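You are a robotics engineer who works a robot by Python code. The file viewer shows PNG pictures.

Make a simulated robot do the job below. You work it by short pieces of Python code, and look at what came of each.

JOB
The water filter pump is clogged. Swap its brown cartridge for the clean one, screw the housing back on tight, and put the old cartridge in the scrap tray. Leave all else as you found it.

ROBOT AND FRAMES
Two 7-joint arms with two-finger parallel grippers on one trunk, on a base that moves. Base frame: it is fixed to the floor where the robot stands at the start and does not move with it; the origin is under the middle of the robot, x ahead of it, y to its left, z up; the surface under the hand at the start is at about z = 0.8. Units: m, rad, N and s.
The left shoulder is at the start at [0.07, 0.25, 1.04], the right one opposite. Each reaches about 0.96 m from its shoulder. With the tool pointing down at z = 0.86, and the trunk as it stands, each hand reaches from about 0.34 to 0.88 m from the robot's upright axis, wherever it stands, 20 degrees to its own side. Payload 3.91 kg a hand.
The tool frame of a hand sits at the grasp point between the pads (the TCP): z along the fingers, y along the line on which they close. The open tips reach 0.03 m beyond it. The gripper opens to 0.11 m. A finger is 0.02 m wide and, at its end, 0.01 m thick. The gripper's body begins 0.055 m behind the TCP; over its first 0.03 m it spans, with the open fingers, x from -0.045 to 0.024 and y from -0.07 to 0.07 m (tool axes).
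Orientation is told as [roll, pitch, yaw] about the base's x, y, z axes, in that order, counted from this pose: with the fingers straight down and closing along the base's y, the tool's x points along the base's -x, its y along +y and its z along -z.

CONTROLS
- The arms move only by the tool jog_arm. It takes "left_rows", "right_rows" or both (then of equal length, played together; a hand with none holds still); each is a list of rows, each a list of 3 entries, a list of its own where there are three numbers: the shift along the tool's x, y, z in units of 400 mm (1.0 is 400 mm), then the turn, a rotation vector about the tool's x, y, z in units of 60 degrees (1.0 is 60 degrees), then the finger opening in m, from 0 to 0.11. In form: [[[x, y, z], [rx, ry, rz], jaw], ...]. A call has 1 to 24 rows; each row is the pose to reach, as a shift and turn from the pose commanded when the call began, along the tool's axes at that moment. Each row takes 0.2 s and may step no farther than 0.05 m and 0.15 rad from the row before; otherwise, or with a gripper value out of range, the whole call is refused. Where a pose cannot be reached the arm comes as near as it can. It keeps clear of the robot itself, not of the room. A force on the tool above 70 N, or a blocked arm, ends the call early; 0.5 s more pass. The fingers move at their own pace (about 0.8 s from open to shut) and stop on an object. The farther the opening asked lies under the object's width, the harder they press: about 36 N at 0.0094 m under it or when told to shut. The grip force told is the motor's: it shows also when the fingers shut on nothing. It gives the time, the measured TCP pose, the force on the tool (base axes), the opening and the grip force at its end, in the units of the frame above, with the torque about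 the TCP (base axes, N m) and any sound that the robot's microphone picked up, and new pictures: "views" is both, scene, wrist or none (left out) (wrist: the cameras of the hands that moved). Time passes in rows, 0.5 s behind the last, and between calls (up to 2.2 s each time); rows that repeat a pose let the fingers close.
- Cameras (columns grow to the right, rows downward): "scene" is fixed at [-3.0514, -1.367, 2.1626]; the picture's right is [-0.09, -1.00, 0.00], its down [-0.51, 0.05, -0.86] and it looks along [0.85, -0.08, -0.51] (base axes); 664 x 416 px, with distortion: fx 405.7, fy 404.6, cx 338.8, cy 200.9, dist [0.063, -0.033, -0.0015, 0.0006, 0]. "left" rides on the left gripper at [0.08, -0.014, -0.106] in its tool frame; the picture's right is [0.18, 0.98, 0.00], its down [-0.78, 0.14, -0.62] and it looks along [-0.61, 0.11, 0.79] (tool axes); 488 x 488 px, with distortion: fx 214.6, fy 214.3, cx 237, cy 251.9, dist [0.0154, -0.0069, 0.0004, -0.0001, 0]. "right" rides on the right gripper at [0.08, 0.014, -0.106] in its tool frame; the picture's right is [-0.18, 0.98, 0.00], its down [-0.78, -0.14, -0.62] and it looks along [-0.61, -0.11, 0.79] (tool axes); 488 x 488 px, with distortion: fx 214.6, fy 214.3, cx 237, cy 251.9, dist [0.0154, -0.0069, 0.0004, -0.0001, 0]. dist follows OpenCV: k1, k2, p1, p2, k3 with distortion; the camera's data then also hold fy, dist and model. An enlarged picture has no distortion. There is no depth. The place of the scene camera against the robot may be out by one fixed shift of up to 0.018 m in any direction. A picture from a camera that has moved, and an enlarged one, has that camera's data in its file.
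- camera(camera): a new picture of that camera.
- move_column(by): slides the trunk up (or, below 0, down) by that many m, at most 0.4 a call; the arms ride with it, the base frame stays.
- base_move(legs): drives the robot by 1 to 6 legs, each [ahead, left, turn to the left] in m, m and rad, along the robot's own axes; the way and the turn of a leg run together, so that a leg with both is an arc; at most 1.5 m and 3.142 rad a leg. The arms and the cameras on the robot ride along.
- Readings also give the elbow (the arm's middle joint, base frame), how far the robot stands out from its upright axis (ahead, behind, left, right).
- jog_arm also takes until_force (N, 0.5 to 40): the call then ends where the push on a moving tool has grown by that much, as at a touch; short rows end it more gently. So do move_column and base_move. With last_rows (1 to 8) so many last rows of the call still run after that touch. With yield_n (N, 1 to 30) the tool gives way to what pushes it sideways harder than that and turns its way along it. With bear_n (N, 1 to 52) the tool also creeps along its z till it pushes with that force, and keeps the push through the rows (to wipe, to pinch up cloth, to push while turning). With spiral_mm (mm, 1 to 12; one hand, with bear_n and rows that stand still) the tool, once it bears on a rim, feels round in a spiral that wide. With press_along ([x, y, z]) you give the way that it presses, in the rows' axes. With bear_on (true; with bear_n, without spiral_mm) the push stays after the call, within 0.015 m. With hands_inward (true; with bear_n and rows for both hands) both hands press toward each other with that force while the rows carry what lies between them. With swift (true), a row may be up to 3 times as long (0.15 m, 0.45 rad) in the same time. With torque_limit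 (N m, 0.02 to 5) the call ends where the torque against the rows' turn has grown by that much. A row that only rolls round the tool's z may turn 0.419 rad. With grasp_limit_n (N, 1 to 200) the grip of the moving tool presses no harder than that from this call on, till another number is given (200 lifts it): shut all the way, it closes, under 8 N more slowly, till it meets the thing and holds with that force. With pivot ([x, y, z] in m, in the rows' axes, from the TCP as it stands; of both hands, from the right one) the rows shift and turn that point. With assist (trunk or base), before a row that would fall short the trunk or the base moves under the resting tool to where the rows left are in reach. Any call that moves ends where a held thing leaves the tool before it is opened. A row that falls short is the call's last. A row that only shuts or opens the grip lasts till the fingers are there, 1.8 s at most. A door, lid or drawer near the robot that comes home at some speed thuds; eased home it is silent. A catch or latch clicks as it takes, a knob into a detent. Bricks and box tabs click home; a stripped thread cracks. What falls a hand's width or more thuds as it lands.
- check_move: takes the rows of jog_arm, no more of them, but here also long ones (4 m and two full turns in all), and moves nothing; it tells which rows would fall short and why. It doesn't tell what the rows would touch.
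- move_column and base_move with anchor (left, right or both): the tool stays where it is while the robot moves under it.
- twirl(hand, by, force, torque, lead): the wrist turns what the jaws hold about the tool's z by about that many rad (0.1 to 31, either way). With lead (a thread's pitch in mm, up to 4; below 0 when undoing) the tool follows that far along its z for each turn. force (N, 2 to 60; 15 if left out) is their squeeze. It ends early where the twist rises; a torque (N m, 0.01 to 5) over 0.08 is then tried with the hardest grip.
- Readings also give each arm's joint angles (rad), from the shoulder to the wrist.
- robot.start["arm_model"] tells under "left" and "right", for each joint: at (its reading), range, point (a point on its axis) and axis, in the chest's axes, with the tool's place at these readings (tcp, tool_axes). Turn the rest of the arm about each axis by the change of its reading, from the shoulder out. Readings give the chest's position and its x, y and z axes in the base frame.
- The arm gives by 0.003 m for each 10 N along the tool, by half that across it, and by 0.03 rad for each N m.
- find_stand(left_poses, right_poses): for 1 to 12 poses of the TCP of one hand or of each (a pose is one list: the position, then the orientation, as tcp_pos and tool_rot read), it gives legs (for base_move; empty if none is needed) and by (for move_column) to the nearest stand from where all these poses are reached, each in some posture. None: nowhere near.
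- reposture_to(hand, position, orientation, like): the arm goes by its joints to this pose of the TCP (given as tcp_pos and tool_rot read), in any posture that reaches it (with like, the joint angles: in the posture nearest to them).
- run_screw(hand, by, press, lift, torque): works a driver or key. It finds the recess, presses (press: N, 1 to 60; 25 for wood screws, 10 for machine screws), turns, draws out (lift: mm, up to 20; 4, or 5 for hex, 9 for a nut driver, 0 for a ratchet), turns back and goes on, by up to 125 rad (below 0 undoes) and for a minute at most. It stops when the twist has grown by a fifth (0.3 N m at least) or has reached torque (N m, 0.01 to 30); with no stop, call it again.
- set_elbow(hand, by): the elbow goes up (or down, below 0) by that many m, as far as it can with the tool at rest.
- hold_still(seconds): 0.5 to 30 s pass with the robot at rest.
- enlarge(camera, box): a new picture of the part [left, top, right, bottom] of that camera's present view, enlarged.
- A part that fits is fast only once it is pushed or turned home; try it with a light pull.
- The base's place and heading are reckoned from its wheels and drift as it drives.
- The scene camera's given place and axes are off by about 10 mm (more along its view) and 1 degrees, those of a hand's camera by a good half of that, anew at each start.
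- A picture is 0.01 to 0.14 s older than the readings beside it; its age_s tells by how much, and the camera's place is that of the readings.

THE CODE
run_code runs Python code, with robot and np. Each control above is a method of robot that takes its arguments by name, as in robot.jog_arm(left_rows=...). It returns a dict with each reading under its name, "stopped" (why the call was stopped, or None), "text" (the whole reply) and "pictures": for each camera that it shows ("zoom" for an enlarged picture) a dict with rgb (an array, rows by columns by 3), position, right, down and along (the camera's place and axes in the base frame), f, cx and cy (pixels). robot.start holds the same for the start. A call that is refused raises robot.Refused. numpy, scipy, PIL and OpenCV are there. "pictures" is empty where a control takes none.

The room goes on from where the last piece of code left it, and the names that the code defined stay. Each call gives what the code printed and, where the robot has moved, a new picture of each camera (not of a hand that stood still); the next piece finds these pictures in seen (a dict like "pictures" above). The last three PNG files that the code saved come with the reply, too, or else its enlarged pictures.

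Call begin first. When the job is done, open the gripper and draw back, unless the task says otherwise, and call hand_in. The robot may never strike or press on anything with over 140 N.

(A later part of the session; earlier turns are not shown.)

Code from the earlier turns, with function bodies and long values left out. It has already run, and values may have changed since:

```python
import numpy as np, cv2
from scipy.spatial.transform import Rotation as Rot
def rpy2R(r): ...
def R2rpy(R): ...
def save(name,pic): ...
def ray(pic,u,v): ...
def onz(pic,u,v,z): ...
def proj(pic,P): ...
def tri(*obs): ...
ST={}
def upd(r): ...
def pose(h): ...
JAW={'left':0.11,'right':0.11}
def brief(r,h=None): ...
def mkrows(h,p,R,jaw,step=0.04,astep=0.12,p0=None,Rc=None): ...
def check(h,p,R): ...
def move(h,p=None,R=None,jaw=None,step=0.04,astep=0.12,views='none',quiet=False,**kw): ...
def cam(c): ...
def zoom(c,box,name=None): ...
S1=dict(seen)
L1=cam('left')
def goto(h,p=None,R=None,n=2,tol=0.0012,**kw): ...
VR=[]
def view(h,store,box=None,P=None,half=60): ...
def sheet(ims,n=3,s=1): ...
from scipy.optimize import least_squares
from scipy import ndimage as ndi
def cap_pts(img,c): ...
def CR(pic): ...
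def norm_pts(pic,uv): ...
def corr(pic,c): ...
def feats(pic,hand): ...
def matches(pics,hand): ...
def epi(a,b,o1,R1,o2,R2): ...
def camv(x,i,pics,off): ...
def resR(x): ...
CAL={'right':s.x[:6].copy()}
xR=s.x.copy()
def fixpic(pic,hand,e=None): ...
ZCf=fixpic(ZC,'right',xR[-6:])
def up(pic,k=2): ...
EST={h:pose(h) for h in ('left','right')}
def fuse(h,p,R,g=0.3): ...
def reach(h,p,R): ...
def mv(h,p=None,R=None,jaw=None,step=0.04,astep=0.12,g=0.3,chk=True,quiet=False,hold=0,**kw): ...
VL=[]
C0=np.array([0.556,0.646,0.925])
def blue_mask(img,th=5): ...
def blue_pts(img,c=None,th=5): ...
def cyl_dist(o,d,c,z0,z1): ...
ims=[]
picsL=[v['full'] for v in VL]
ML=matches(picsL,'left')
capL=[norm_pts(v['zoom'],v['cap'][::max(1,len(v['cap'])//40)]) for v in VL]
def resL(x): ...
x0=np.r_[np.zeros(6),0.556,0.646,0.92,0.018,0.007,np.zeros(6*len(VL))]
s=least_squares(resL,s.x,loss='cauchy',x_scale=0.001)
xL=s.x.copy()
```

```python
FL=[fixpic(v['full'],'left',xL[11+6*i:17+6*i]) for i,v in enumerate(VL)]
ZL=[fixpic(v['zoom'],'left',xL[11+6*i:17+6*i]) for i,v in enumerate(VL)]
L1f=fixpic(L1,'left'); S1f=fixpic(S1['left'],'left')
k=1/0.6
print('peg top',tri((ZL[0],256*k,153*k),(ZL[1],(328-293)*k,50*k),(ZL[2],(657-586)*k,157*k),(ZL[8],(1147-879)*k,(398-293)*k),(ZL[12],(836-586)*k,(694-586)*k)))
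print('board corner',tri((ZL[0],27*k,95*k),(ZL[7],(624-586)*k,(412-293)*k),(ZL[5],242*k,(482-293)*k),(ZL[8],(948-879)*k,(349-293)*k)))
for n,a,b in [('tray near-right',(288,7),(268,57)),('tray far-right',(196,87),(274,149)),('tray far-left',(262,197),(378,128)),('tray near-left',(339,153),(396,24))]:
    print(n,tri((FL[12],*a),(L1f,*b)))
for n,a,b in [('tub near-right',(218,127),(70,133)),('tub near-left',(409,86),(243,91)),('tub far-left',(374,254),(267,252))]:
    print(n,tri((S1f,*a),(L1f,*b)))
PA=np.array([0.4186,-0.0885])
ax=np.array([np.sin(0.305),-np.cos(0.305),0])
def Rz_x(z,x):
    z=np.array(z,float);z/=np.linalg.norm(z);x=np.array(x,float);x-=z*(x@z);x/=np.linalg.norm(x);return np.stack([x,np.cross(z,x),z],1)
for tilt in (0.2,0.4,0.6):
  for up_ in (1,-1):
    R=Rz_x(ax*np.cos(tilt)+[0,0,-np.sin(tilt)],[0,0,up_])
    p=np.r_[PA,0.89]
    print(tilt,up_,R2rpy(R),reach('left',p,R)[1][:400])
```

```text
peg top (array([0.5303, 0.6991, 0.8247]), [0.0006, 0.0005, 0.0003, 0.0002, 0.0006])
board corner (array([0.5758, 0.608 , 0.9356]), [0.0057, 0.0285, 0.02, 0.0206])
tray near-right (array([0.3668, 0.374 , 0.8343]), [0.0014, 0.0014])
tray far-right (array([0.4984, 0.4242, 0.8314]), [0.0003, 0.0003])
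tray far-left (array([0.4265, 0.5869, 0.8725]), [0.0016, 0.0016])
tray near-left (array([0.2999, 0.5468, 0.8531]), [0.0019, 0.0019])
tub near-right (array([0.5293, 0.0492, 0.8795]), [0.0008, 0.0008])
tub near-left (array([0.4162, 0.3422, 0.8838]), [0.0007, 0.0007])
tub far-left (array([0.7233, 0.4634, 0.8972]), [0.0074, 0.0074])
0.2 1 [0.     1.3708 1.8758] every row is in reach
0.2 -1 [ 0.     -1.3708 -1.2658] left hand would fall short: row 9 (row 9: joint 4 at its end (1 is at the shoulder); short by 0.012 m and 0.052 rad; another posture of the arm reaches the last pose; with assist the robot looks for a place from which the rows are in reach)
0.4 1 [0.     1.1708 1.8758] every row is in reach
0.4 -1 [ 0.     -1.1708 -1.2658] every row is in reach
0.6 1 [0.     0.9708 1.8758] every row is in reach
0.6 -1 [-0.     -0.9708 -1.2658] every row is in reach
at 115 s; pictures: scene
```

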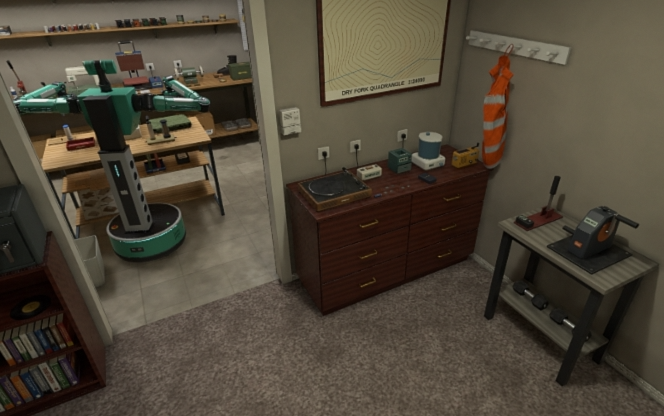

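```python
for n,a in [('tray near-right',(288,7)),('tray far-right',(196,87)),('tray far-left',(262,197)),('tray near-left',(339,153))]: print(n,onz(FL[12],*a,0.833))
tilt=0.35
zB=ax*np.cos(tilt)+[0,0,-np.sin(tilt)]
RB=Rz_x(zB,[0,0,1])
pB=np.r_[PA,0.885]
mv('left',pB-zB*0.14+[0,0,0.14],RB)
mv('left',pB-zB*0.10,RB)
LB=fixpic(cam('left'),'left')
print(proj(LB,[np.r_[PA,z] for z in (0.83,0.885,0.97)]))
```

```text
tray near-right [0.3679 0.3733 0.833 ]
tray far-right [0.4979 0.4243 0.833 ]
tray far-left [0.4269 0.6038 0.833 ]
tray near-left [0.294  0.5517 0.833 ]
left pos [0.3798, 0.0374, 1.0715] rot [0.0, 1.222, 1.871] F [0.0, -0.4, 0.3] T [-0.03, 0.03, -0.05] open 0.11 gf 0.0 elb [0.2617, 0.5718, 1.1048] q [0.904, 0.977, -1.295, 2.503, -2.382, 0.492, 0.384]
left pos [0.3908, -0.0018, 0.9203] rot [-0.002, 1.224, 1.869] F [0.4, -0.6, 0.0] T [-0.02, -0.02, -0.06] open 0.11 gf 0.0 elb [0.2283, 0.5218, 0.9973] q [0.541, 0.799, -1.283, 2.217, -2.51, 0.354, 0.105]
[[233.8281 227.4953]
 [241.8708 195.0999]
 [264.0824 105.5435]]
at 121 s; pictures: scene, left
```

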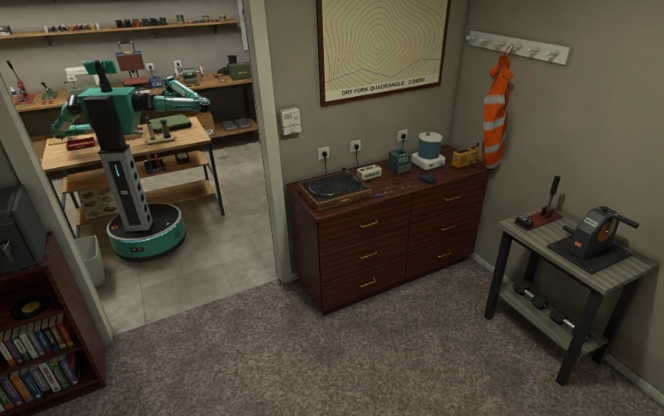

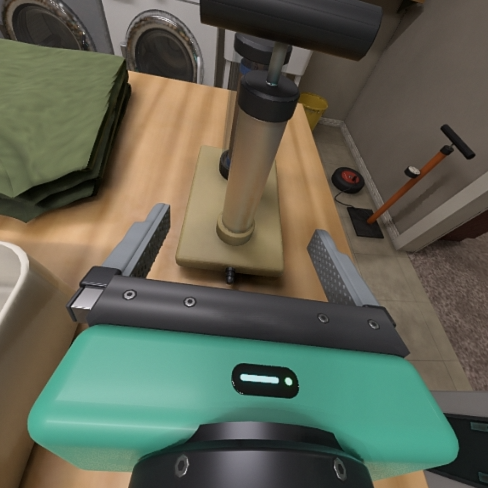

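```python
r=upd(robot.set_elbow(hand='left',by=0.08)); brief(r,'left'); fuse('left',*EST['left'])
def circ(c,z,r,n=60):
    a=np.linspace(0,2*np.pi,n); return np.c_[c[0]+r*np.cos(a),c[1]+r*np.sin(a),np.full(n,z)]
def overlay(pic,curves,col=(255,0,0)):
    im=pic['rgb'].copy()
    for c in curves:
        uv=proj(pic,c)
        for p in uv: cv2.circle(im,(int(round(p[0]*8)),int(round(p[1]*8))),6,col,-1,cv2.LINE_AA,3)
    return im
HA=np.array([0.4541,-0.1961])
Z=fixpic(zoom('left',[160,60,360,260]),'left')
cur=[circ(PA,0.822,0.021),circ(PA,0.838,0.021),circ(PA,0.885,0.017),circ(PA,0.96,0.019),circ(PA,0.978,0.019),circ(HA,0.822,0.030),circ(HA,0.842,0.030),circ(HA,0.962,0.028),circ(HA,0.974,0.028)]
save('m.png',np.hstack([overlay(Z,cur),overlay(ZCf,cur),overlay(fixpic(VR[16]['zoom'],'right',xR[10+6*16:16+6*16]),cur)]))
```

```text
left pos [0.391, -0.0017, 0.9207] rot [-0.004, 1.225, 1.866] F [0.3, 0.7, -0.8] T [0.04, 0.02, 0.01] open 0.11 gf 0.1 elb [0.2585, 0.5304, 1.0315] q [0.724, 0.824, -1.489, 2.218, -2.826, 0.293, 0.496]
at 121 s; pictures: scene, m.png
```

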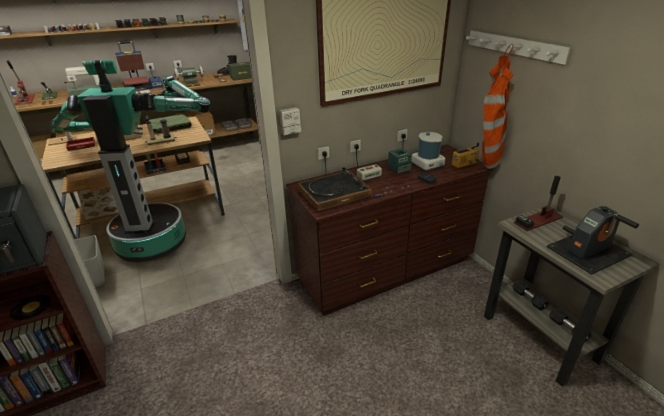

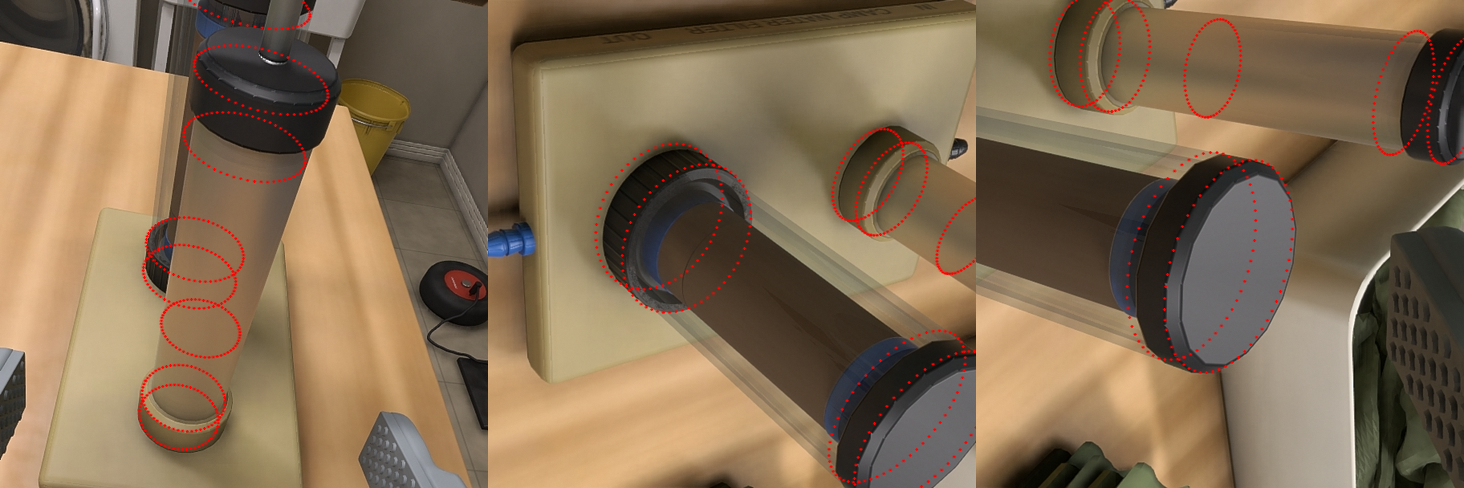

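```python
PA=np.array([0.4175,-0.0888]); pB=np.r_[PA,0.885]
mv('left',pB-zB*0.10,RB,jaw=0.07,hold=2)
r=mv('left',pB,RB,step=0.01,until_force=6)
if not r['stopped']:
    r=mv('left',jaw=0.0,grasp_limit_n=10,hold=3,g=0); 
    r=upd(robot.hold_still(seconds=1)); brief(r,'left')
```

```text
left pos [0.3901, 0.0005, 0.9196] rot [0.0, 1.222, 1.879] F [-0.4, -0.2, -1.1] T [-0.01, -0.01, -0.04] open 0.0697 gf 0.0 elb [0.2574, 0.5285, 1.0288] q [0.703, 0.827, -1.477, 2.224, -2.833, 0.3, 0.494]
left pos [0.4146, -0.0889, 0.8824] rot [0.0, 1.22, 1.879] F [0.1, -0.1, 0.4] T [-0.02, -0.03, -0.04] open 0.0697 gf 0.1 elb [0.2543, 0.4374, 0.946] q [0.534, 0.538, -1.304, 2.012, -2.639, 0.407, 0.157]
left pos [0.417, -0.0881, 0.8829] rot [0.002, 1.217, 1.877] F [5.9, 1.9, 0.2] T [-0.01, 0.12, -0.12] open 0.0359 gf 10.2 elb [0.2565, 0.4403, 0.9466] q [0.543, 0.541, -1.307, 2.012, -2.627, 0.407, 0.152]
left pos [0.417, -0.0882, 0.8829] rot [0.002, 1.217, 1.877] F [6.1, 1.0, -0.2] T [-0.05, 0.13, -0.13] open 0.0359 gf 10.0 elb [0.2565, 0.4403, 0.9466] q [0.543, 0.541, -1.307, 2.012, -2.627, 0.407, 0.154]
at 131 s; pictures: scene, left
```

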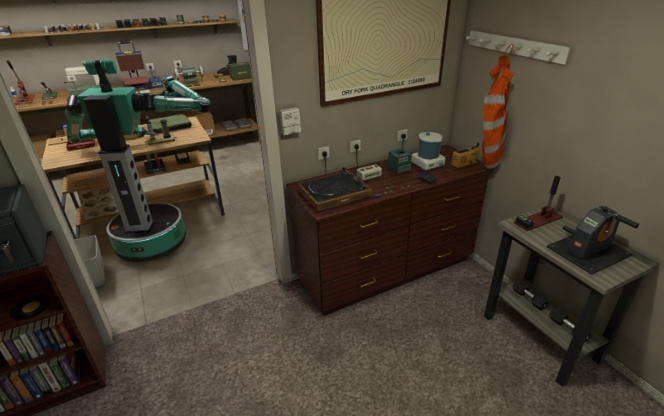

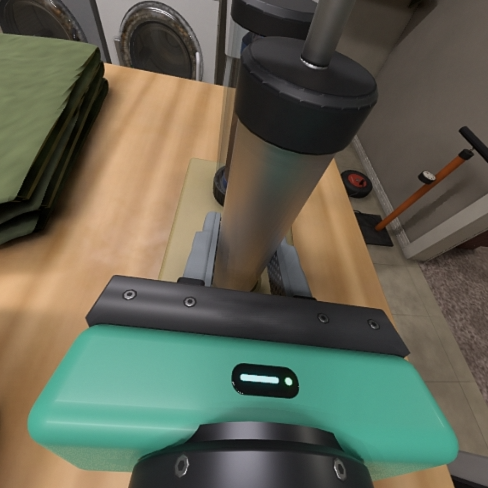

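```python
mv('left',EST['left'][0]+0.001*np.array([0.954,0.3,0]),g=0,chk=False,hold=3,grasp_limit_n=200)
r=upd(robot.hold_still(seconds=1)); brief(r,'left')
mv('right',[HA[0],HA[1],1.10],[0,0,-1.8])
mv('right',[HA[0],HA[1],1.10],[0,0,-3.2])
mv('right',[HA[0],HA[1],1.10],[0,0,-4.5])
mv('right',[HA[0],HA[1],1.03],[0,0,-4.5],jaw=0.08)
V=[];view('right',V,P=np.r_[HA,0.974],half=60)
Z=fixpic(V[0]['zoom'],'right')
save('m.png',overlay(Z,[circ(HA,0.9736,0.028)]))
def fitcap(Z,z=0.9736):
    pts=cap_pts(Z['rgb'],proj(Z,np.r_[HA,z])[0]); d=norm_pts(Z,pts)@CR(Z).T; o=Z['position']
    P=(o+d*((z-o[2])/d[:,2])[:,None])[:,:2]
    s=least_squares(lambda x:(np.linalg.norm(P-x[:2],axis=1)-x[2])/0.0005,np.r_[HA,0.028],loss='cauchy'); return s.x
print(fitcap(Z))
```

```text
left pos [0.417, -0.0881, 0.8829] rot [0.0, 1.213, 1.878] F [2.9, -0.3, -0.5] T [0.01, -0.19, 0.37] open 0.0358 gf 36.2 elb [0.2563, 0.4362, 0.9465] q [0.531, 0.538, -1.292, 2.014, -2.604, 0.417, 0.124]
left pos [0.417, -0.0881, 0.8829] rot [0.0, 1.213, 1.878] F [2.9, -0.4, -0.3] T [0.03, -0.17, 0.36] open 0.0358 gf 36.1 elb [0.2563, 0.4362, 0.9465] q [0.531, 0.538, -1.292, 2.016, -2.606, 0.419, 0.124]
right pos [0.4565, -0.1951, 1.1009] rot [0.003, 0.003, -1.8] F [0.0, 0.8, -0.4] T [0.0, 0.0, 0.0] open 0.1102 gf 0.0 elb [0.3422, -0.54, 1.2121] q [1.433, 0.86, -1.267, 2.196, -1.536, 1.78, -0.019]
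right pos [0.4537, -0.1974, 1.0987] rot [0.0, -0.003, 3.085] F [0.6, 0.7, -0.5] T [0.01, 0.02, 0.03] open 0.1102 gf 0.1 elb [0.3413, -0.5443, 1.2146] q [1.45, 0.871, -1.285, 2.203, -1.52, 1.773, 1.379]
right pos [0.454, -0.1966, 1.1007] rot [0.0, 0.002, 1.785] F [0.0, 0.1, -0.4] T [0.03, -0.04, 0.0] open 0.1102 gf 0.1 elb [0.3443, -0.542, 1.2183] q [1.457, 0.866, -1.293, 2.199, -1.524, 1.77, 2.684]
right pos [0.4555, -0.1948, 1.0296] rot [0.002, 0.001, 1.785] F [0.4, -0.4, -0.7] T [-0.01, 0.02, -0.02] open 0.08 gf 0.0 elb [0.3313, -0.5469, 1.1905] q [1.335, 0.876, -1.375, 2.197, -1.689, 1.67, 2.656]
[ 0.453  -0.1957  0.0278]
at 144 s; pictures: scene, right, m.png
```

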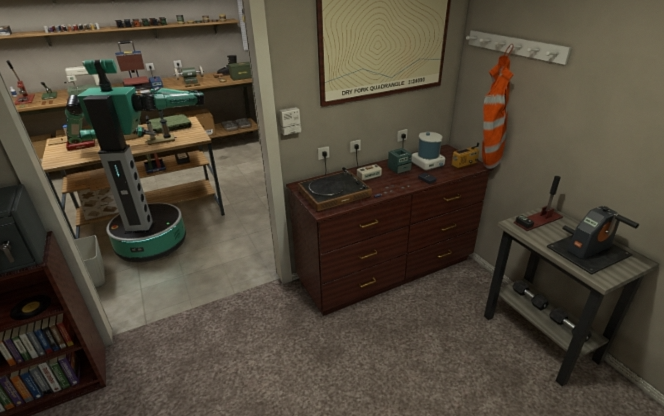

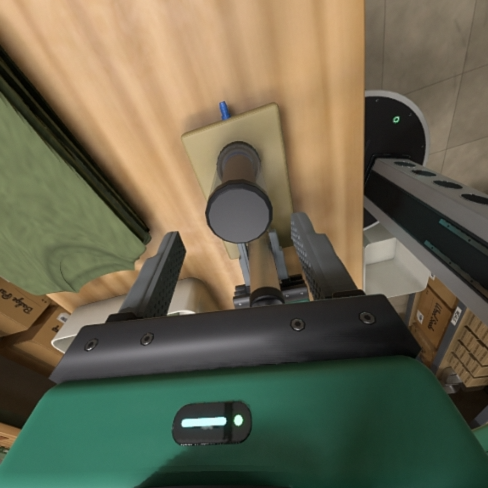

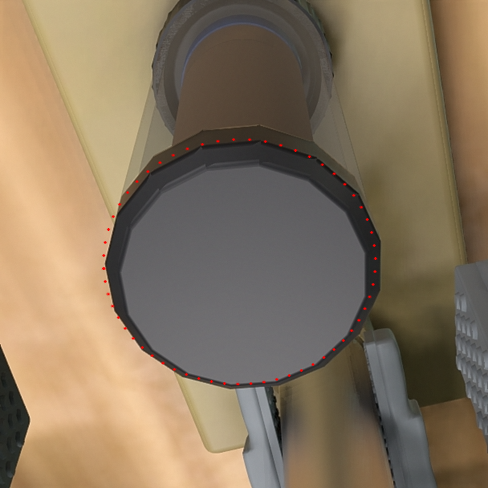

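```python
CT={}
for h,VV in (('right',VR+V),('left',VL)):
    o=np.mean([v['pose'][1].T@(v['full']['position']-v['pose'][0]) for v in VV],0)
    M=np.mean([v['pose'][1].T@CR(v['full']) for v in VV],0); u,_,vt=np.linalg.svd(M); M=u@vt
    print(h,o,M.T.ravel())
    CT[h]=(o+M@CAL[h][:3],M@Rot.from_rotvec(CAL[h][3:]).as_matrix())
def atpose(pic,h,p,R):
    q=dict(pic); M=R@CT[h][1]; q.update(position=p+R@CT[h][0],right=M[:,0],down=M[:,1],along=M[:,2]); return q
print(EST['right'][0], fitcap(atpose(V[0]['zoom'],'right',np.r_[HA,1.03],rpy2R([0,0,-4.5]))))
# finger tips in tool frame
T=atpose(V[0]['full'],'right',np.zeros(3),np.eye(3))
print(proj(T,[[0.01,-0.04,0.03],[0.01,0.04,0.03],[0.007,-0.04,0.03],[0.007,0.04,0.03]]))
```

```text
right [ 0.0798  0.0145 -0.1053] [-0.1787  0.9839  0.0003 -0.7754 -0.1407 -0.6156 -0.6056 -0.1103  0.7881]
left [ 0.08   -0.0144 -0.1056] [ 0.1784  0.984  -0.0001 -0.7752  0.1405 -0.6159 -0.606   0.11    0.7879]
[ 0.4545 -0.1957  1.0299] [ 0.4514 -0.1966  0.0276]
[[179.2887 230.2176]
 [289.8474 212.9912]
 [180.6678 233.6065]
 [289.9625 216.7885]]
at 144 s; pictures: none, as the robot has not moved
```

```python
RU=rpy2R([0,0,-4.5])
r=mv('right',[0.4522,-0.1961,0.99],RU,step=0.01,until_force=6)
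def caprel(h='right',z=0.9736):
    V=[];view(h,V,P=np.r_[HA,z],half=80)
    Z=atpose(V[0]['zoom'],h,*EST[h]); c=fitcap(Z,z)
    print('cap',c,'rel',c[:2]-EST[h][0][:2],' own',fitcap(fixpic(V[0]['zoom'],h),z))
    return Z,c
Z,c=caprel(); save('m.png',overlay(Z,[circ(c,0.9736,c[2])]))
```

```text
right pos [0.4529, -0.1952, 0.9899] rot [0.0, 0.001, 1.785] F [-0.3, 0.7, -0.5] T [0.05, -0.01, -0.01] open 0.08 gf 0.1 elb [0.3277, -0.5436, 1.1656] q [1.264, 0.878, -1.415, 2.19, -1.782, 1.618, 2.649]
cap [ 0.4524 -0.1958  0.0279] rel [-0.  0.]  own [ 0.4532 -0.1954  0.028 ]
at 146 s; pictures: scene, right, m.png
```

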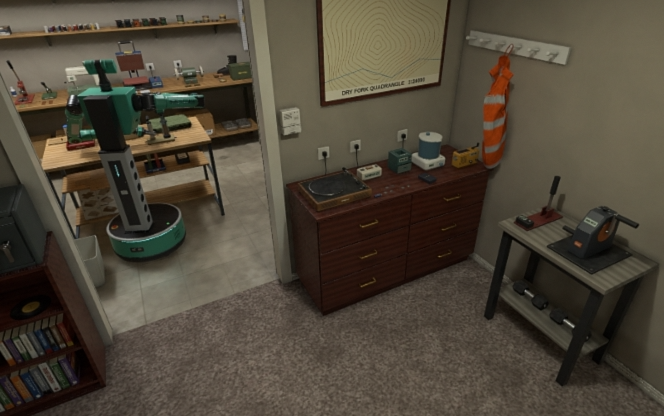

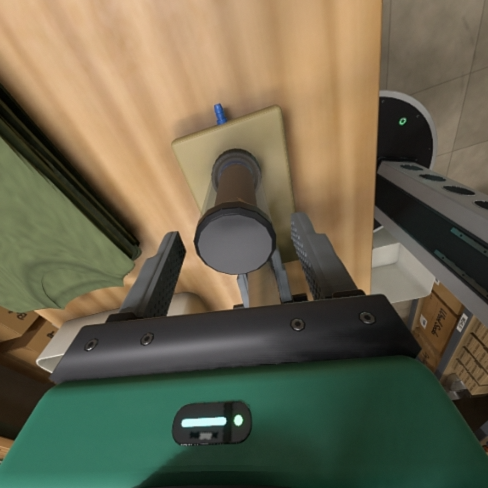

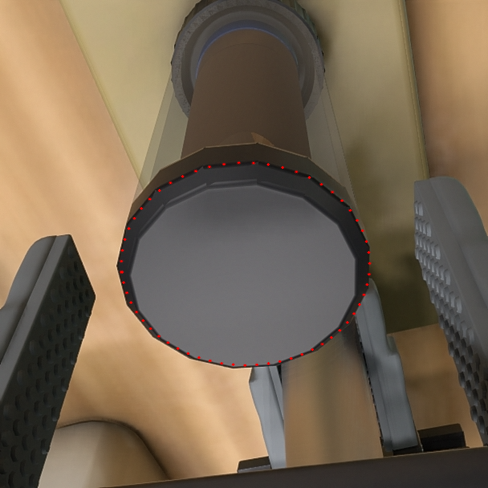

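```python
r=mv('right',[0.4524,-0.1958,0.968],RU,step=0.008,until_force=6)
if not r['stopped']:
    r=mv('right',jaw=0.0,grasp_limit_n=10,hold=3,g=0)
    r=upd(robot.hold_still(seconds=1)); brief(r)
```

```text
right pos [0.4519, -0.1957, 0.9668] rot [0.002, 0.001, 1.785] F [0.4, 0.0, 1.2] T [0.03, -0.01, -0.01] open 0.08 gf 0.1 elb [0.3272, -0.5462, 1.1568] q [1.223, 0.874, -1.438, 2.178, -1.833, 1.587, 2.644]
right pos [0.454, -0.1957, 0.9677] rot [0.002, -0.002, 1.785] F [2.8, -1.3, -0.3] T [0.01, -0.02, 0.07] open 0.0561 gf 9.3 elb [0.3281, -0.5414, 1.1587] q [1.223, 0.874, -1.436, 2.176, -1.831, 1.587, 2.641]
left pos [0.4157, -0.0864, 0.8844] rot [0.001, 1.215, 1.879] F [1.5, 0.3, 0.3] T [-0.12, 0.22, -0.44] open 0.0359 gf 35.4 elb [0.2506, 0.439, 0.9413] q [0.517, 0.536, -1.279, 2.012, -2.597, 0.419, 0.103]
right pos [0.454, -0.1957, 0.9677] rot [0.002, -0.002, 1.785] F [2.9, -0.5, 0.2] T [0.03, 0.04, 0.04] open 0.0561 gf 9.7 elb [0.3281, -0.5414, 1.1587] q [1.223, 0.874, -1.436, 2.176, -1.831, 1.587, 2.641]
at 151 s; pictures: scene, right
```

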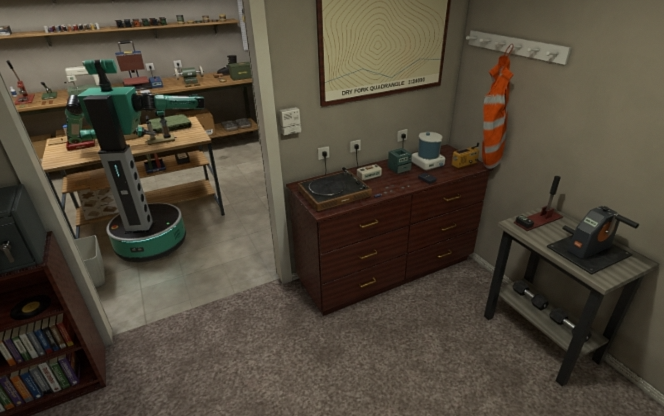

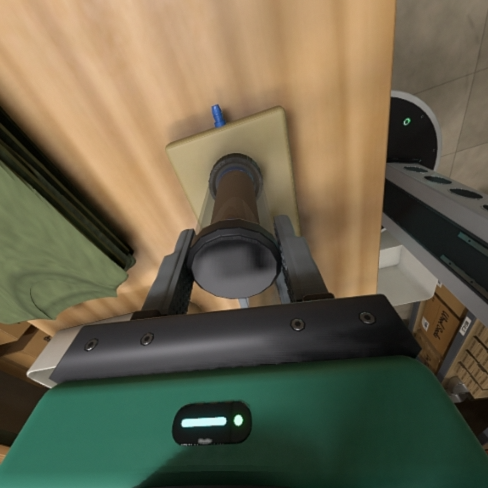

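```python
mv('right',EST['right'][0]+[0.0005,0,0],g=0,chk=False,hold=3,grasp_limit_n=200,quiet=True)
def extra(r):
    keys=('time_s','left_','right_','trunk','robot x','stands','chest')
    for l in r['text'].split('\n'):
        if not l.startswith(keys) and l.strip(): print('   >>',l)
def line(tag=''):
    print(tag,'R z',ST['right_tcp_pos'],'yaw',ST['right_tool_rot'],'F',ST['right_contact_force'],'T',ST['right_torque'],'op',ST['right_opening'],'| L F',ST['left_contact_force'],'T',ST['left_torque'])
def turn(dyaw,dz=0,dxy=(0,0),astep=0.05,hold=2,**kw):
    p,R=EST['right']
    r=mv('right',p+[dxy[0],dxy[1],dz],Rot.from_rotvec([0,0,dyaw]).as_matrix()@R,astep=astep,g=0,chk=False,hold=hold,quiet=True,**kw)
    line(); extra(r); return r
r=upd(robot.hold_still(seconds=1)); line('start')
P_ON=EST['right']
for i in range(4):
    r=turn(0.04,astep=0.02)
    if r['stopped'] or abs(ST['right_torque'][2])>2.5: break
```

```text
start R z [0.454, -0.1957, 0.9676] yaw [0.002, -0.002, 1.785] F [4.0, 0.5, 0.1] T [-0.11, -0.06, 0.02] op 0.0561 | L F [2.4, 0.7, -0.1] T [0.14, -0.19, 0.41]
 R z [0.454, -0.1957, 0.9677] yaw [0.002, 0.001, 1.81] F [2.5, 2.0, 0.3] T [0.06, -0.03, -0.33] op 0.0561 | L F [1.3, -1.9, 0.8] T [-0.09, 0.17, -0.44]
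   >> right joints allow a turn about the tool's z of: [0.349, -5.585]
 R z [0.4539, -0.1957, 0.9677] yaw [0.002, 0.001, 1.849] F [2.8, 0.3, -0.1] T [-0.1, -0.03, -0.35] op 0.0561 | L F [2.3, 0.9, -0.8] T [0.14, -0.23, 0.46]
   >> right joints allow a turn about the tool's z of: [0.349, -5.585]
 R z [0.4539, -0.1957, 0.9677] yaw [0.002, 0.001, 1.89] F [3.3, 1.8, 0.7] T [-0.01, -0.09, -0.33] op 0.0561 | L F [1.1, -1.3, 0.2] T [-0.14, 0.13, -0.36]
   >> right joints allow a turn about the tool's z of: [0.524, -5.585]
 R z [0.4539, -0.1957, 0.9677] yaw [0.001, 0.0, 1.928] F [3.1, 0.7, 0.6] T [-0.12, -0.03, -0.32] op 0.0561 | L F [2.1, 0.5, 0.4] T [0.12, -0.23, 0.42]
   >> right joints allow a turn about the tool's z of: [0.524, -5.411]
at 157 s; pictures: scene, right
```

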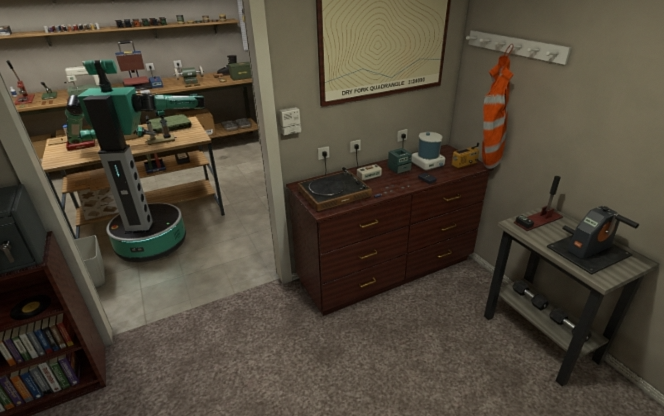

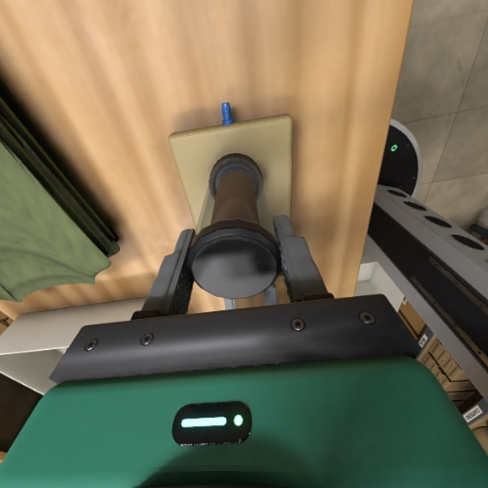

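```python
za=zoom('right',[165,140,305,310-30])
zs=zoom('scene',[145,110,185,150])
for i in range(2): r=turn(0.1,dz=0.00005,astep=0.04)
zb=zoom('right',[165,140,305,310-30])
save('m.png',np.hstack([za['rgb'],zb['rgb']])); save('m2.png',zs)
```

```text
R z [0.4539, -0.1958, 0.9678] yaw [0.001, 0.002, 2.031] F [-0.6, 2.8, 0.1] T [-0.1, -0.04, -0.21] op 0.0561 | L F [2.4, -0.7, 0.6] T [-0.07, 0.17, -0.58]
   >> right joints allow a turn about the tool's z of: [0.698, -5.411]
 R z [0.4539, -0.1957, 0.9678] yaw [0.001, 0.0, 2.133] F [-0.3, -1.4, -0.5] T [-0.03, 0.0, -0.17] op 0.0561 | L F [3.0, 1.0, -0.2] T [0.07, -0.18, 0.59]
   >> right joints allow a turn about the tool's z of: [0.698, -5.236]
at 160 s; pictures: scene, right, m.png, m2.png
```

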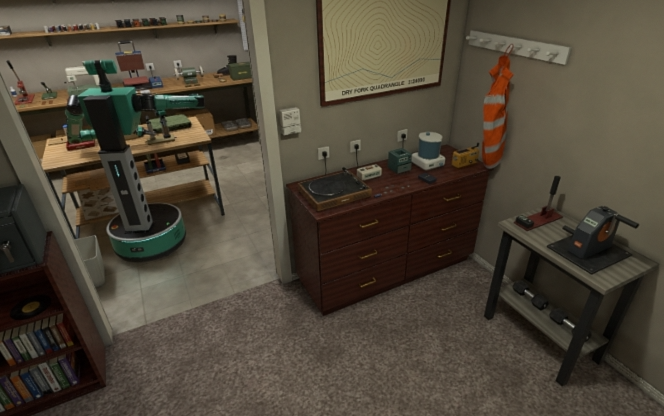

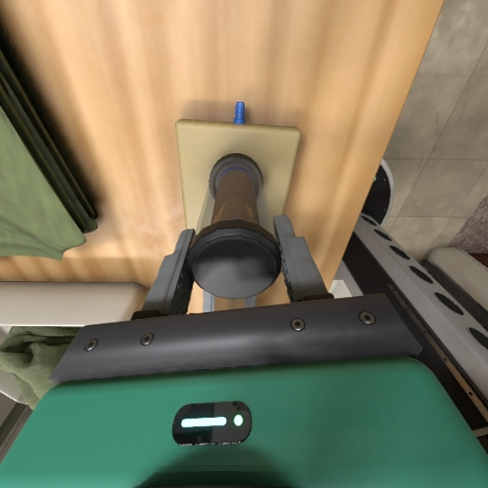

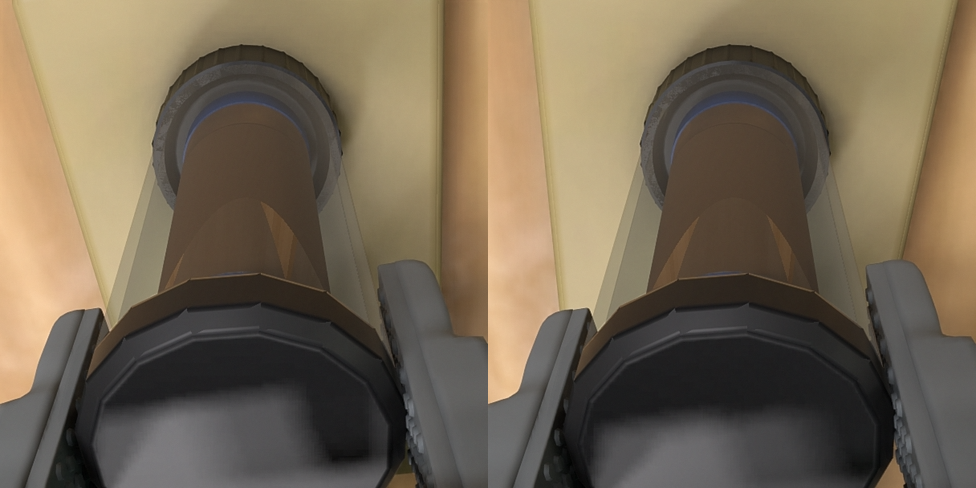

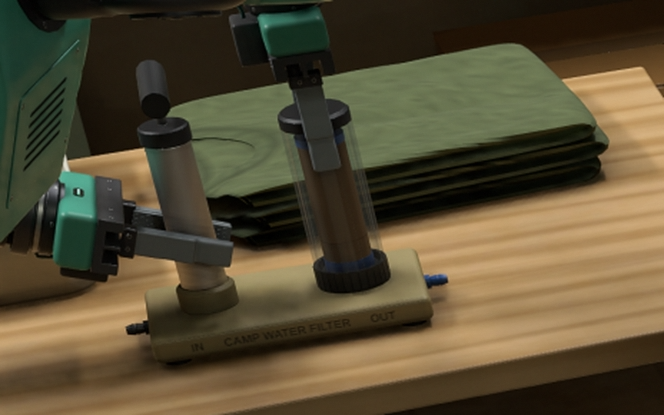

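```python
mv('left',g=0,chk=False,hold=2,grasp_limit_n=18,quiet=True)
YAW=0.36; LOG=[]
pitch=0.003
for i in range(10):
    F=np.array(ST['right_contact_force'])
    dz=0.5*pitch/(2*np.pi)+np.clip(F[2]*0.0002,-0.001,0.001)*(abs(F[2])>1)
    dxy=np.clip(F[:2]*0.00007,-0.0005,0.0005)*(abs(F[:2])>2)
    r=turn(0.5,dz=dz,dxy=dxy,astep=0.1,hold=3); YAW+=0.5
    LOG.append((YAW,EST['right'][0].copy(),ST['right_contact_force'],ST['right_torque']))
    if r['stopped'] or np.linalg.norm(ST['right_contact_force'])>20: break
print(YAW,EST['right'][0]-P_ON[0]); brief(None)
```

```text
R z [0.4537, -0.196, 0.9681] yaw [0.001, 0.001, 2.646] F [-1.3, 2.5, -0.4] T [0.03, -0.06, -0.03] op 0.0561 | L F [3.4, -0.8, -0.3] T [-0.02, 0.18, -0.24]
   >> right joints allow a turn about the tool's z of: [1.222, -4.712]
 R z [0.4528, -0.197, 0.9678] yaw [0.002, 0.0, 3.139] F [-1.3, 1.6, -0.2] T [0.0, -0.09, -0.02] op 0.0561 | L F [4.3, 0.4, -0.7] T [-0.03, 0.04, -0.17]
   >> right joints allow a turn about the tool's z of: [1.745, -4.363]
 R z [0.4529, -0.1972, 0.968] yaw [0.002, -0.001, -2.642] F [-1.8, -1.5, -0.5] T [-0.01, -0.05, 0.0] op 0.0561 | L F [4.1, 0.3, -1.1] T [-0.04, 0.17, -0.2]
   >> right joints allow a turn about the tool's z of: [2.269, -3.84]
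 R z [0.453, -0.1975, 0.9683] yaw [0.001, -0.001, -2.139] F [3.1, 0.7, 0.0] T [-0.02, -0.04, -0.07] op 0.0561 | L F [2.0, 1.2, 0.4] T [0.07, -0.09, 0.34]
   >> right joints allow a turn about the tool's z of: [2.793, -3.316]
 R z [0.4531, -0.1959, 0.9674] yaw [0.002, 0.001, -1.641] F [1.5, -2.4, 0.4] T [-0.01, -0.03, -0.05] op 0.0561 | L F [2.6, 1.9, 1.1] T [-0.01, 0.16, -0.3]
   >> right joints allow a turn about the tool's z of: [3.142, -2.793]
 R z [0.4533, -0.1959, 0.9676] yaw [0.001, 0.0, -1.142] F [2.1, -1.6, -0.3] T [-0.02, -0.05, -0.03] op 0.0561 | L F [3.4, 0.8, 0.7] T [0.07, 0.16, -0.25]
   >> right joints allow a turn about the tool's z of: [3.665, -2.269]
 R z [0.4536, -0.1957, 0.9679] yaw [0.004, 0.001, -0.645] F [2.1, -2.8, 0.0] T [-0.09, 0.0, -0.07] op 0.0561 | L F [3.9, 2.0, 0.2] T [0.14, -0.11, 0.25]
   >> right joints allow a turn about the tool's z of: [4.189, -1.745]
 R z [0.4542, -0.1963, 0.9691] yaw [0.001, 0.001, -0.144] F [-1.2, -2.3, 0.4] T [0.0, -0.02, 0.03] op 0.0561 | L F [3.7, 1.7, 0.5] T [0.03, 0.01, 0.01]
   >> right joints allow a turn about the tool's z of: [4.712, -1.222]
 R z [0.4542, -0.1961, 0.9694] yaw [0.002, -0.001, 0.359] F [-0.5, 1.0, 0.3] T [-0.06, -0.04, 0.01] op 0.0561 | L F [3.3, 0.9, 0.3] T [0.16, -0.13, 0.22]
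   >> right joints allow a turn about the tool's z of: [5.236, -0.698]
 R z [0.454, -0.1959, 0.9696] yaw [0.001, 0.0, 0.862] F [2.8, 6.8, -4.3] T [-0.07, -0.03, -0.05] op 0.0561 | L F [2.9, -1.0, -0.2] T [0.1, -0.11, 0.28]
   >> right joints allow a turn about the tool's z of: [5.76, -0.349]
5.359999999999999 [ 0.0003 -0.0003  0.0025]
left pos [0.4163, -0.0864, 0.8842] rot [0.0, 1.215, 1.881] F [2.9, -1.0, -0.2] T [0.1, -0.11, 0.28] open 0.0359 gf 18.2 elb [0.2517, 0.4357, 0.9418] q [0.513, 0.532, -1.272, 2.021, -2.602, 0.433, 0.11]
right pos [0.454, -0.1959, 0.9696] rot [0.001, 0.0, 0.862] F [2.8, 6.8, -4.3] T [-0.07, -0.03, -0.05] open 0.0561 gf 35.2 elb [0.3393, -0.5449, 1.2283] q [1.515, 0.876, -1.759, 2.182, -1.737, 1.4, -2.677]
at 177 s; pictures: scene, right
```

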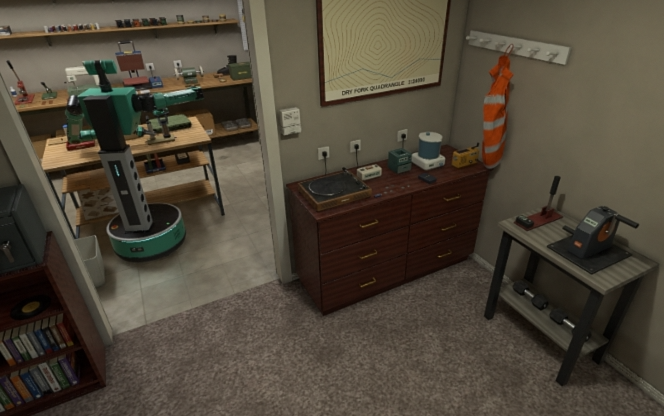

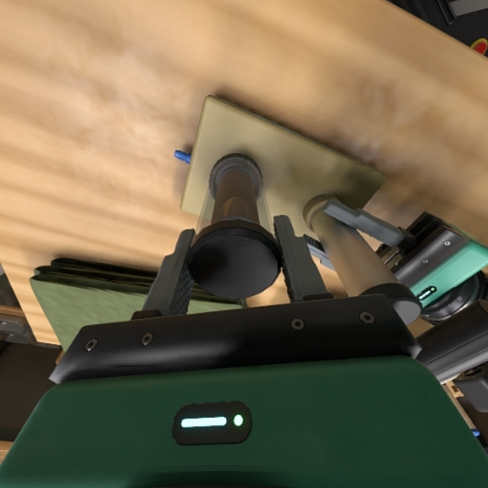

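```python
r=upd(robot.hold_still(seconds=1)); line('rest')
P1=EST['right']
turn(0,dz=0.001,hold=3); turn(0,dz=0.001,hold=3)
turn(0,dz=-0.002,hold=3)
```

```text
rest R z [0.454, -0.1959, 0.9696] yaw [0.001, 0.0, 0.862] F [2.8, 7.7, -4.6] T [-0.01, -0.02, -0.03] op 0.0561 | L F [2.7, -1.2, 1.3] T [-0.09, 0.1, -0.2]
 R z [0.454, -0.1959, 0.9696] yaw [0.001, 0.0, 0.862] F [2.3, 3.9, -4.4] T [-0.03, -0.02, 0.02] op 0.0561 | L F [3.2, -1.5, -0.1] T [0.03, 0.17, -0.22]
   >> right joints allow a turn about the tool's z of: [5.76, -0.349]
 R z [0.454, -0.1959, 0.9696] yaw [0.001, 0.0, 0.862] F [3.5, 3.6, -6.7] T [-0.01, -0.05, -0.02] op 0.0561 | L F [3.2, -0.4, 1.1] T [0.04, 0.14, -0.22]
   >> right joints allow a turn about the tool's z of: [5.76, -0.349]
 R z [0.454, -0.1959, 0.9696] yaw [0.001, 0.0, 0.862] F [2.1, 4.7, -1.0] T [-0.07, -0.02, 0.0] op 0.0561 | L F [3.1, 0.5, 0.8] T [-0.1, 0.05, 0.08]
   >> right joints allow a turn about the tool's z of: [5.76, -0.349]
at 181 s; pictures: scene
```

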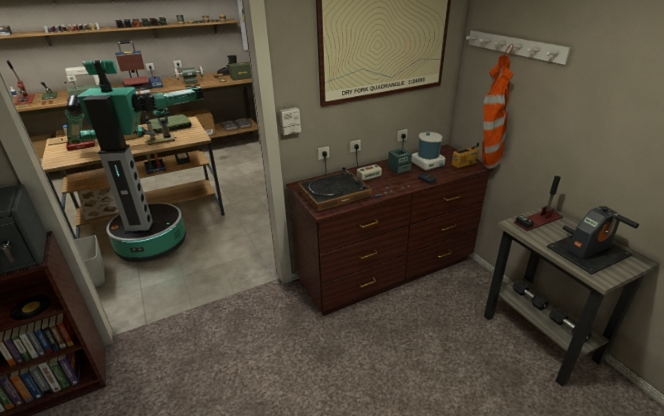

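```python
def spin(d,astep=0.3):
    n=int(np.ceil(abs(d)/2.5))
    for i in range(n):
        p,R=EST['right']
        r=mv('right',p,Rot.from_rotvec([0,0,d/n]).as_matrix()@R,astep=astep,g=0,chk=False,quiet=True)
        if r['stopped']: raise RuntimeError(r['text'])
mv('right',jaw=0.075,g=0,chk=False,hold=2,quiet=True); line('open')
spin(-5.36)
r=upd(robot.hold_still(seconds=0.5)); brief(r,'right'); print(EST['right'][0],R2rpy(EST['right'][1]))
mv('right',jaw=0.0,g=0,chk=False,hold=3,quiet=True,grasp_limit_n=10); line('light')
mv('right',jaw=0.0,g=0,chk=False,hold=3,quiet=True,grasp_limit_n=25); line('firm')
```

```text
open R z [0.4543, -0.1963, 0.9696] yaw [0.003, 0.0, 0.862] F [0.5, -0.9, -0.6] T [0.04, -0.01, -0.03] op 0.0747 | L F [3.8, 0.6, -0.2] T [0.07, -0.14, 0.32]
right pos [0.453, -0.1958, 0.9696] rot [0.0, -0.004, 1.782] F [-0.2, 0.0, 0.0] T [-0.02, 0.0, -0.05] open 0.0747 gf 0.1 elb [0.3261, -0.5426, 1.1641] q [1.257, 0.883, -1.457, 2.182, -1.81, 1.573, 2.646]
[ 0.4531 -0.1961  0.9701] [0.0006 0.0003 1.7837]
light R z [0.4531, -0.1955, 0.9699] yaw [0.001, 0.0, 1.783] F [-0.5, 1.2, 1.1] T [0.02, -0.05, -0.03] op 0.0565 | L F [4.5, 0.4, 0.5] T [0.03, -0.15, 0.33]
firm R z [0.4531, -0.1955, 0.9699] yaw [0.001, 0.0, 1.783] F [-1.4, 1.6, 0.2] T [-0.01, -0.05, 0.02] op 0.0557 | L F [3.5, 0.8, 1.6] T [0.02, 0.16, -0.21]
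at 192 s; pictures: scene, right
```

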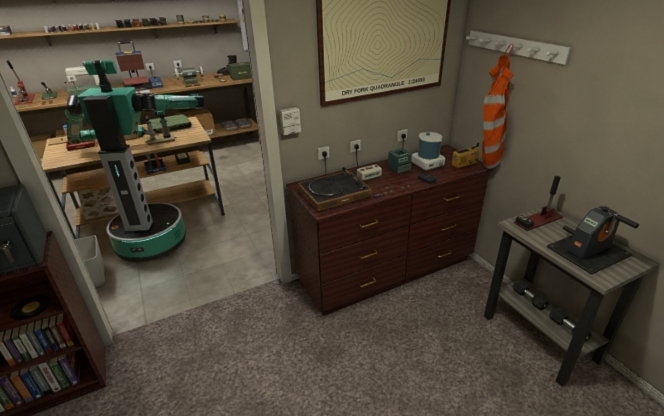

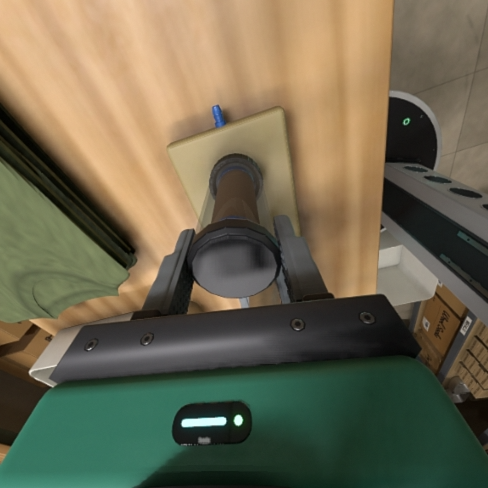

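```python
P2=EST['right']
def extra(r):
    keys=('time_s','left_','right_','trunk','robot x','stands','chest','right joints','left joints')
    for l in r['text'].split('\n'):
        if not l.startswith(keys) and l.strip(): print('   >>',l)
turn(0,dz=0.002,hold=3)
Y2=0
for i in range(13):
    F=np.array(ST['right_contact_force'])
    dz=0.4*pitch/(2*np.pi)
    dxy=np.clip(F[:2]*0.00007,-0.0005,0.0005)*(abs(F[:2])>3)
    r=turn(0.4,dz=dz,dxy=dxy,astep=0.1,hold=3); YAW+=0.4; Y2+=0.4
    LOG.append((YAW,EST['right'][0].copy(),ST['right_contact_force'],ST['right_torque']))
    print('    ',round(YAW,2),np.round(EST['right'][0],4))
    if r['stopped'] or np.linalg.norm(ST['right_contact_force'])>20: break
```

```text
R z [0.453, -0.1955, 0.9699] yaw [0.001, 0.0, 1.783] F [1.7, 1.3, -2.9] T [0.01, -0.04, -0.01] op 0.0557 | L F [2.9, -0.9, 1.5] T [0.07, -0.11, 0.34]
 R z [0.4528, -0.1956, 0.9701] yaw [0.002, 0.002, 2.18] F [2.2, 2.2, -3.2] T [0.03, -0.06, -0.05] op 0.0557 | L F [2.6, 0.7, 0.4] T [-0.05, 0.09, -0.16]
     5.76 [ 0.4531 -0.1961  0.9723]
 R z [0.4545, -0.1967, 0.97] yaw [0.003, 0.002, 2.584] F [0.0, 5.1, -6.4] T [0.05, -0.05, 0.0] op 0.0557 | L F [3.1, -1.1, 0.3] T [0.11, -0.06, -0.01]
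     6.16 [ 0.4531 -0.1961  0.9725]
 R z [0.4544, -0.1967, 0.9701] yaw [0.002, 0.002, 2.982] F [-2.4, 1.5, -6.6] T [-0.01, 0.0, 0.0] op 0.0557 | L F [3.8, -0.8, 1.4] T [0.02, 0.16, -0.28]
     6.56 [ 0.4531 -0.1958  0.9727]
 R z [0.4545, -0.1969, 0.9703] yaw [0.001, 0.001, -2.896] F [-4.2, 2.3, -3.2] T [0.03, -0.01, -0.01] op 0.0557 | L F [3.8, -1.6, 0.2] T [-0.09, 0.08, -0.18]
     6.96 [ 0.4531 -0.1958  0.9729]
 R z [0.4545, -0.197, 0.9705] yaw [0.002, 0.001, -2.502] F [-1.8, 1.5, -4.3] T [-0.05, -0.05, -0.01] op 0.0557 | L F [3.6, -0.8, 1.3] T [0.06, -0.12, 0.31]
     7.36 [ 0.4528 -0.1958  0.9731]
 R z [0.4528, -0.1962, 0.9713] yaw [0.002, -0.001, -2.101] F [-0.7, -2.5, -3.3] T [-0.03, -0.05, -0.03] op 0.0557 | L F [3.3, -0.2, 0.9] T [-0.13, 0.11, -0.14]
     7.76 [ 0.4528 -0.1958  0.9733]
 R z [0.4529, -0.1962, 0.9715] yaw [0.001, 0.001, -1.702] F [-1.6, -2.2, -2.8] T [-0.05, -0.02, 0.04] op 0.0557 | L F [3.7, 2.1, 0.7] T [0.18, -0.16, 0.22]
     8.16 [ 0.4528 -0.1958  0.9735]
 R z [0.453, -0.1962, 0.9717] yaw [0.003, 0.001, -1.299] F [3.3, -0.9, -3.2] T [0.0, -0.03, -0.04] op 0.0557 | L F [3.0, -0.4, -0.2] T [0.08, -0.11, 0.33]
     8.56 [ 0.4528 -0.1958  0.9737]
 R z [0.4529, -0.196, 0.9723] yaw [0.003, 0.002, -0.907] F [3.4, 2.0, -5.6] T [0.03, -0.02, -0.05] op 0.0557 | L F [3.1, 0.2, -0.4] T [-0.08, 0.06, -0.13]
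     8.96 [ 0.453  -0.1958  0.9738]
 R z [0.453, -0.1959, 0.9725] yaw [0.002, 0.001, -0.506] F [3.6, 1.6, -5.8] T [-0.01, -0.04, -0.02] op 0.0557 | L F [2.5, 0.9, 2.0] T [0.17, -0.14, 0.24]
     9.36 [ 0.4533 -0.1958  0.974 ]
 R z [0.4531, -0.1957, 0.9727] yaw [0.002, 0.001, -0.105] F [2.9, 0.6, -5.7] T [0.04, -0.02, -0.07] op 0.0557 | L F [2.4, 0.2, 1.8] T [-0.05, 0.07, -0.16]
     9.76 [ 0.4535 -0.1958  0.9742]
 R z [0.4542, -0.1961, 0.9731] yaw [0.002, 0.004, 0.295] F [-0.8, 1.5, -7.4] T [-0.02, -0.04, 0.04] op 0.0557 | L F [3.2, -0.1, 0.8] T [0.01, 0.14, -0.32]
     10.16 [ 0.4535 -0.1958  0.9744]
 R z [0.4542, -0.196, 0.9733] yaw [0.002, -0.001, 0.7] F [-1.8, 2.7, -6.9] T [-0.02, -0.05, -0.02] op 0.0557 | L F [5.4, -1.0, 0.8] T [0.06, 0.21, -0.27]
     10.56 [ 0.4535 -0.1958  0.9746]
at 213 s; pictures: scene, right
```

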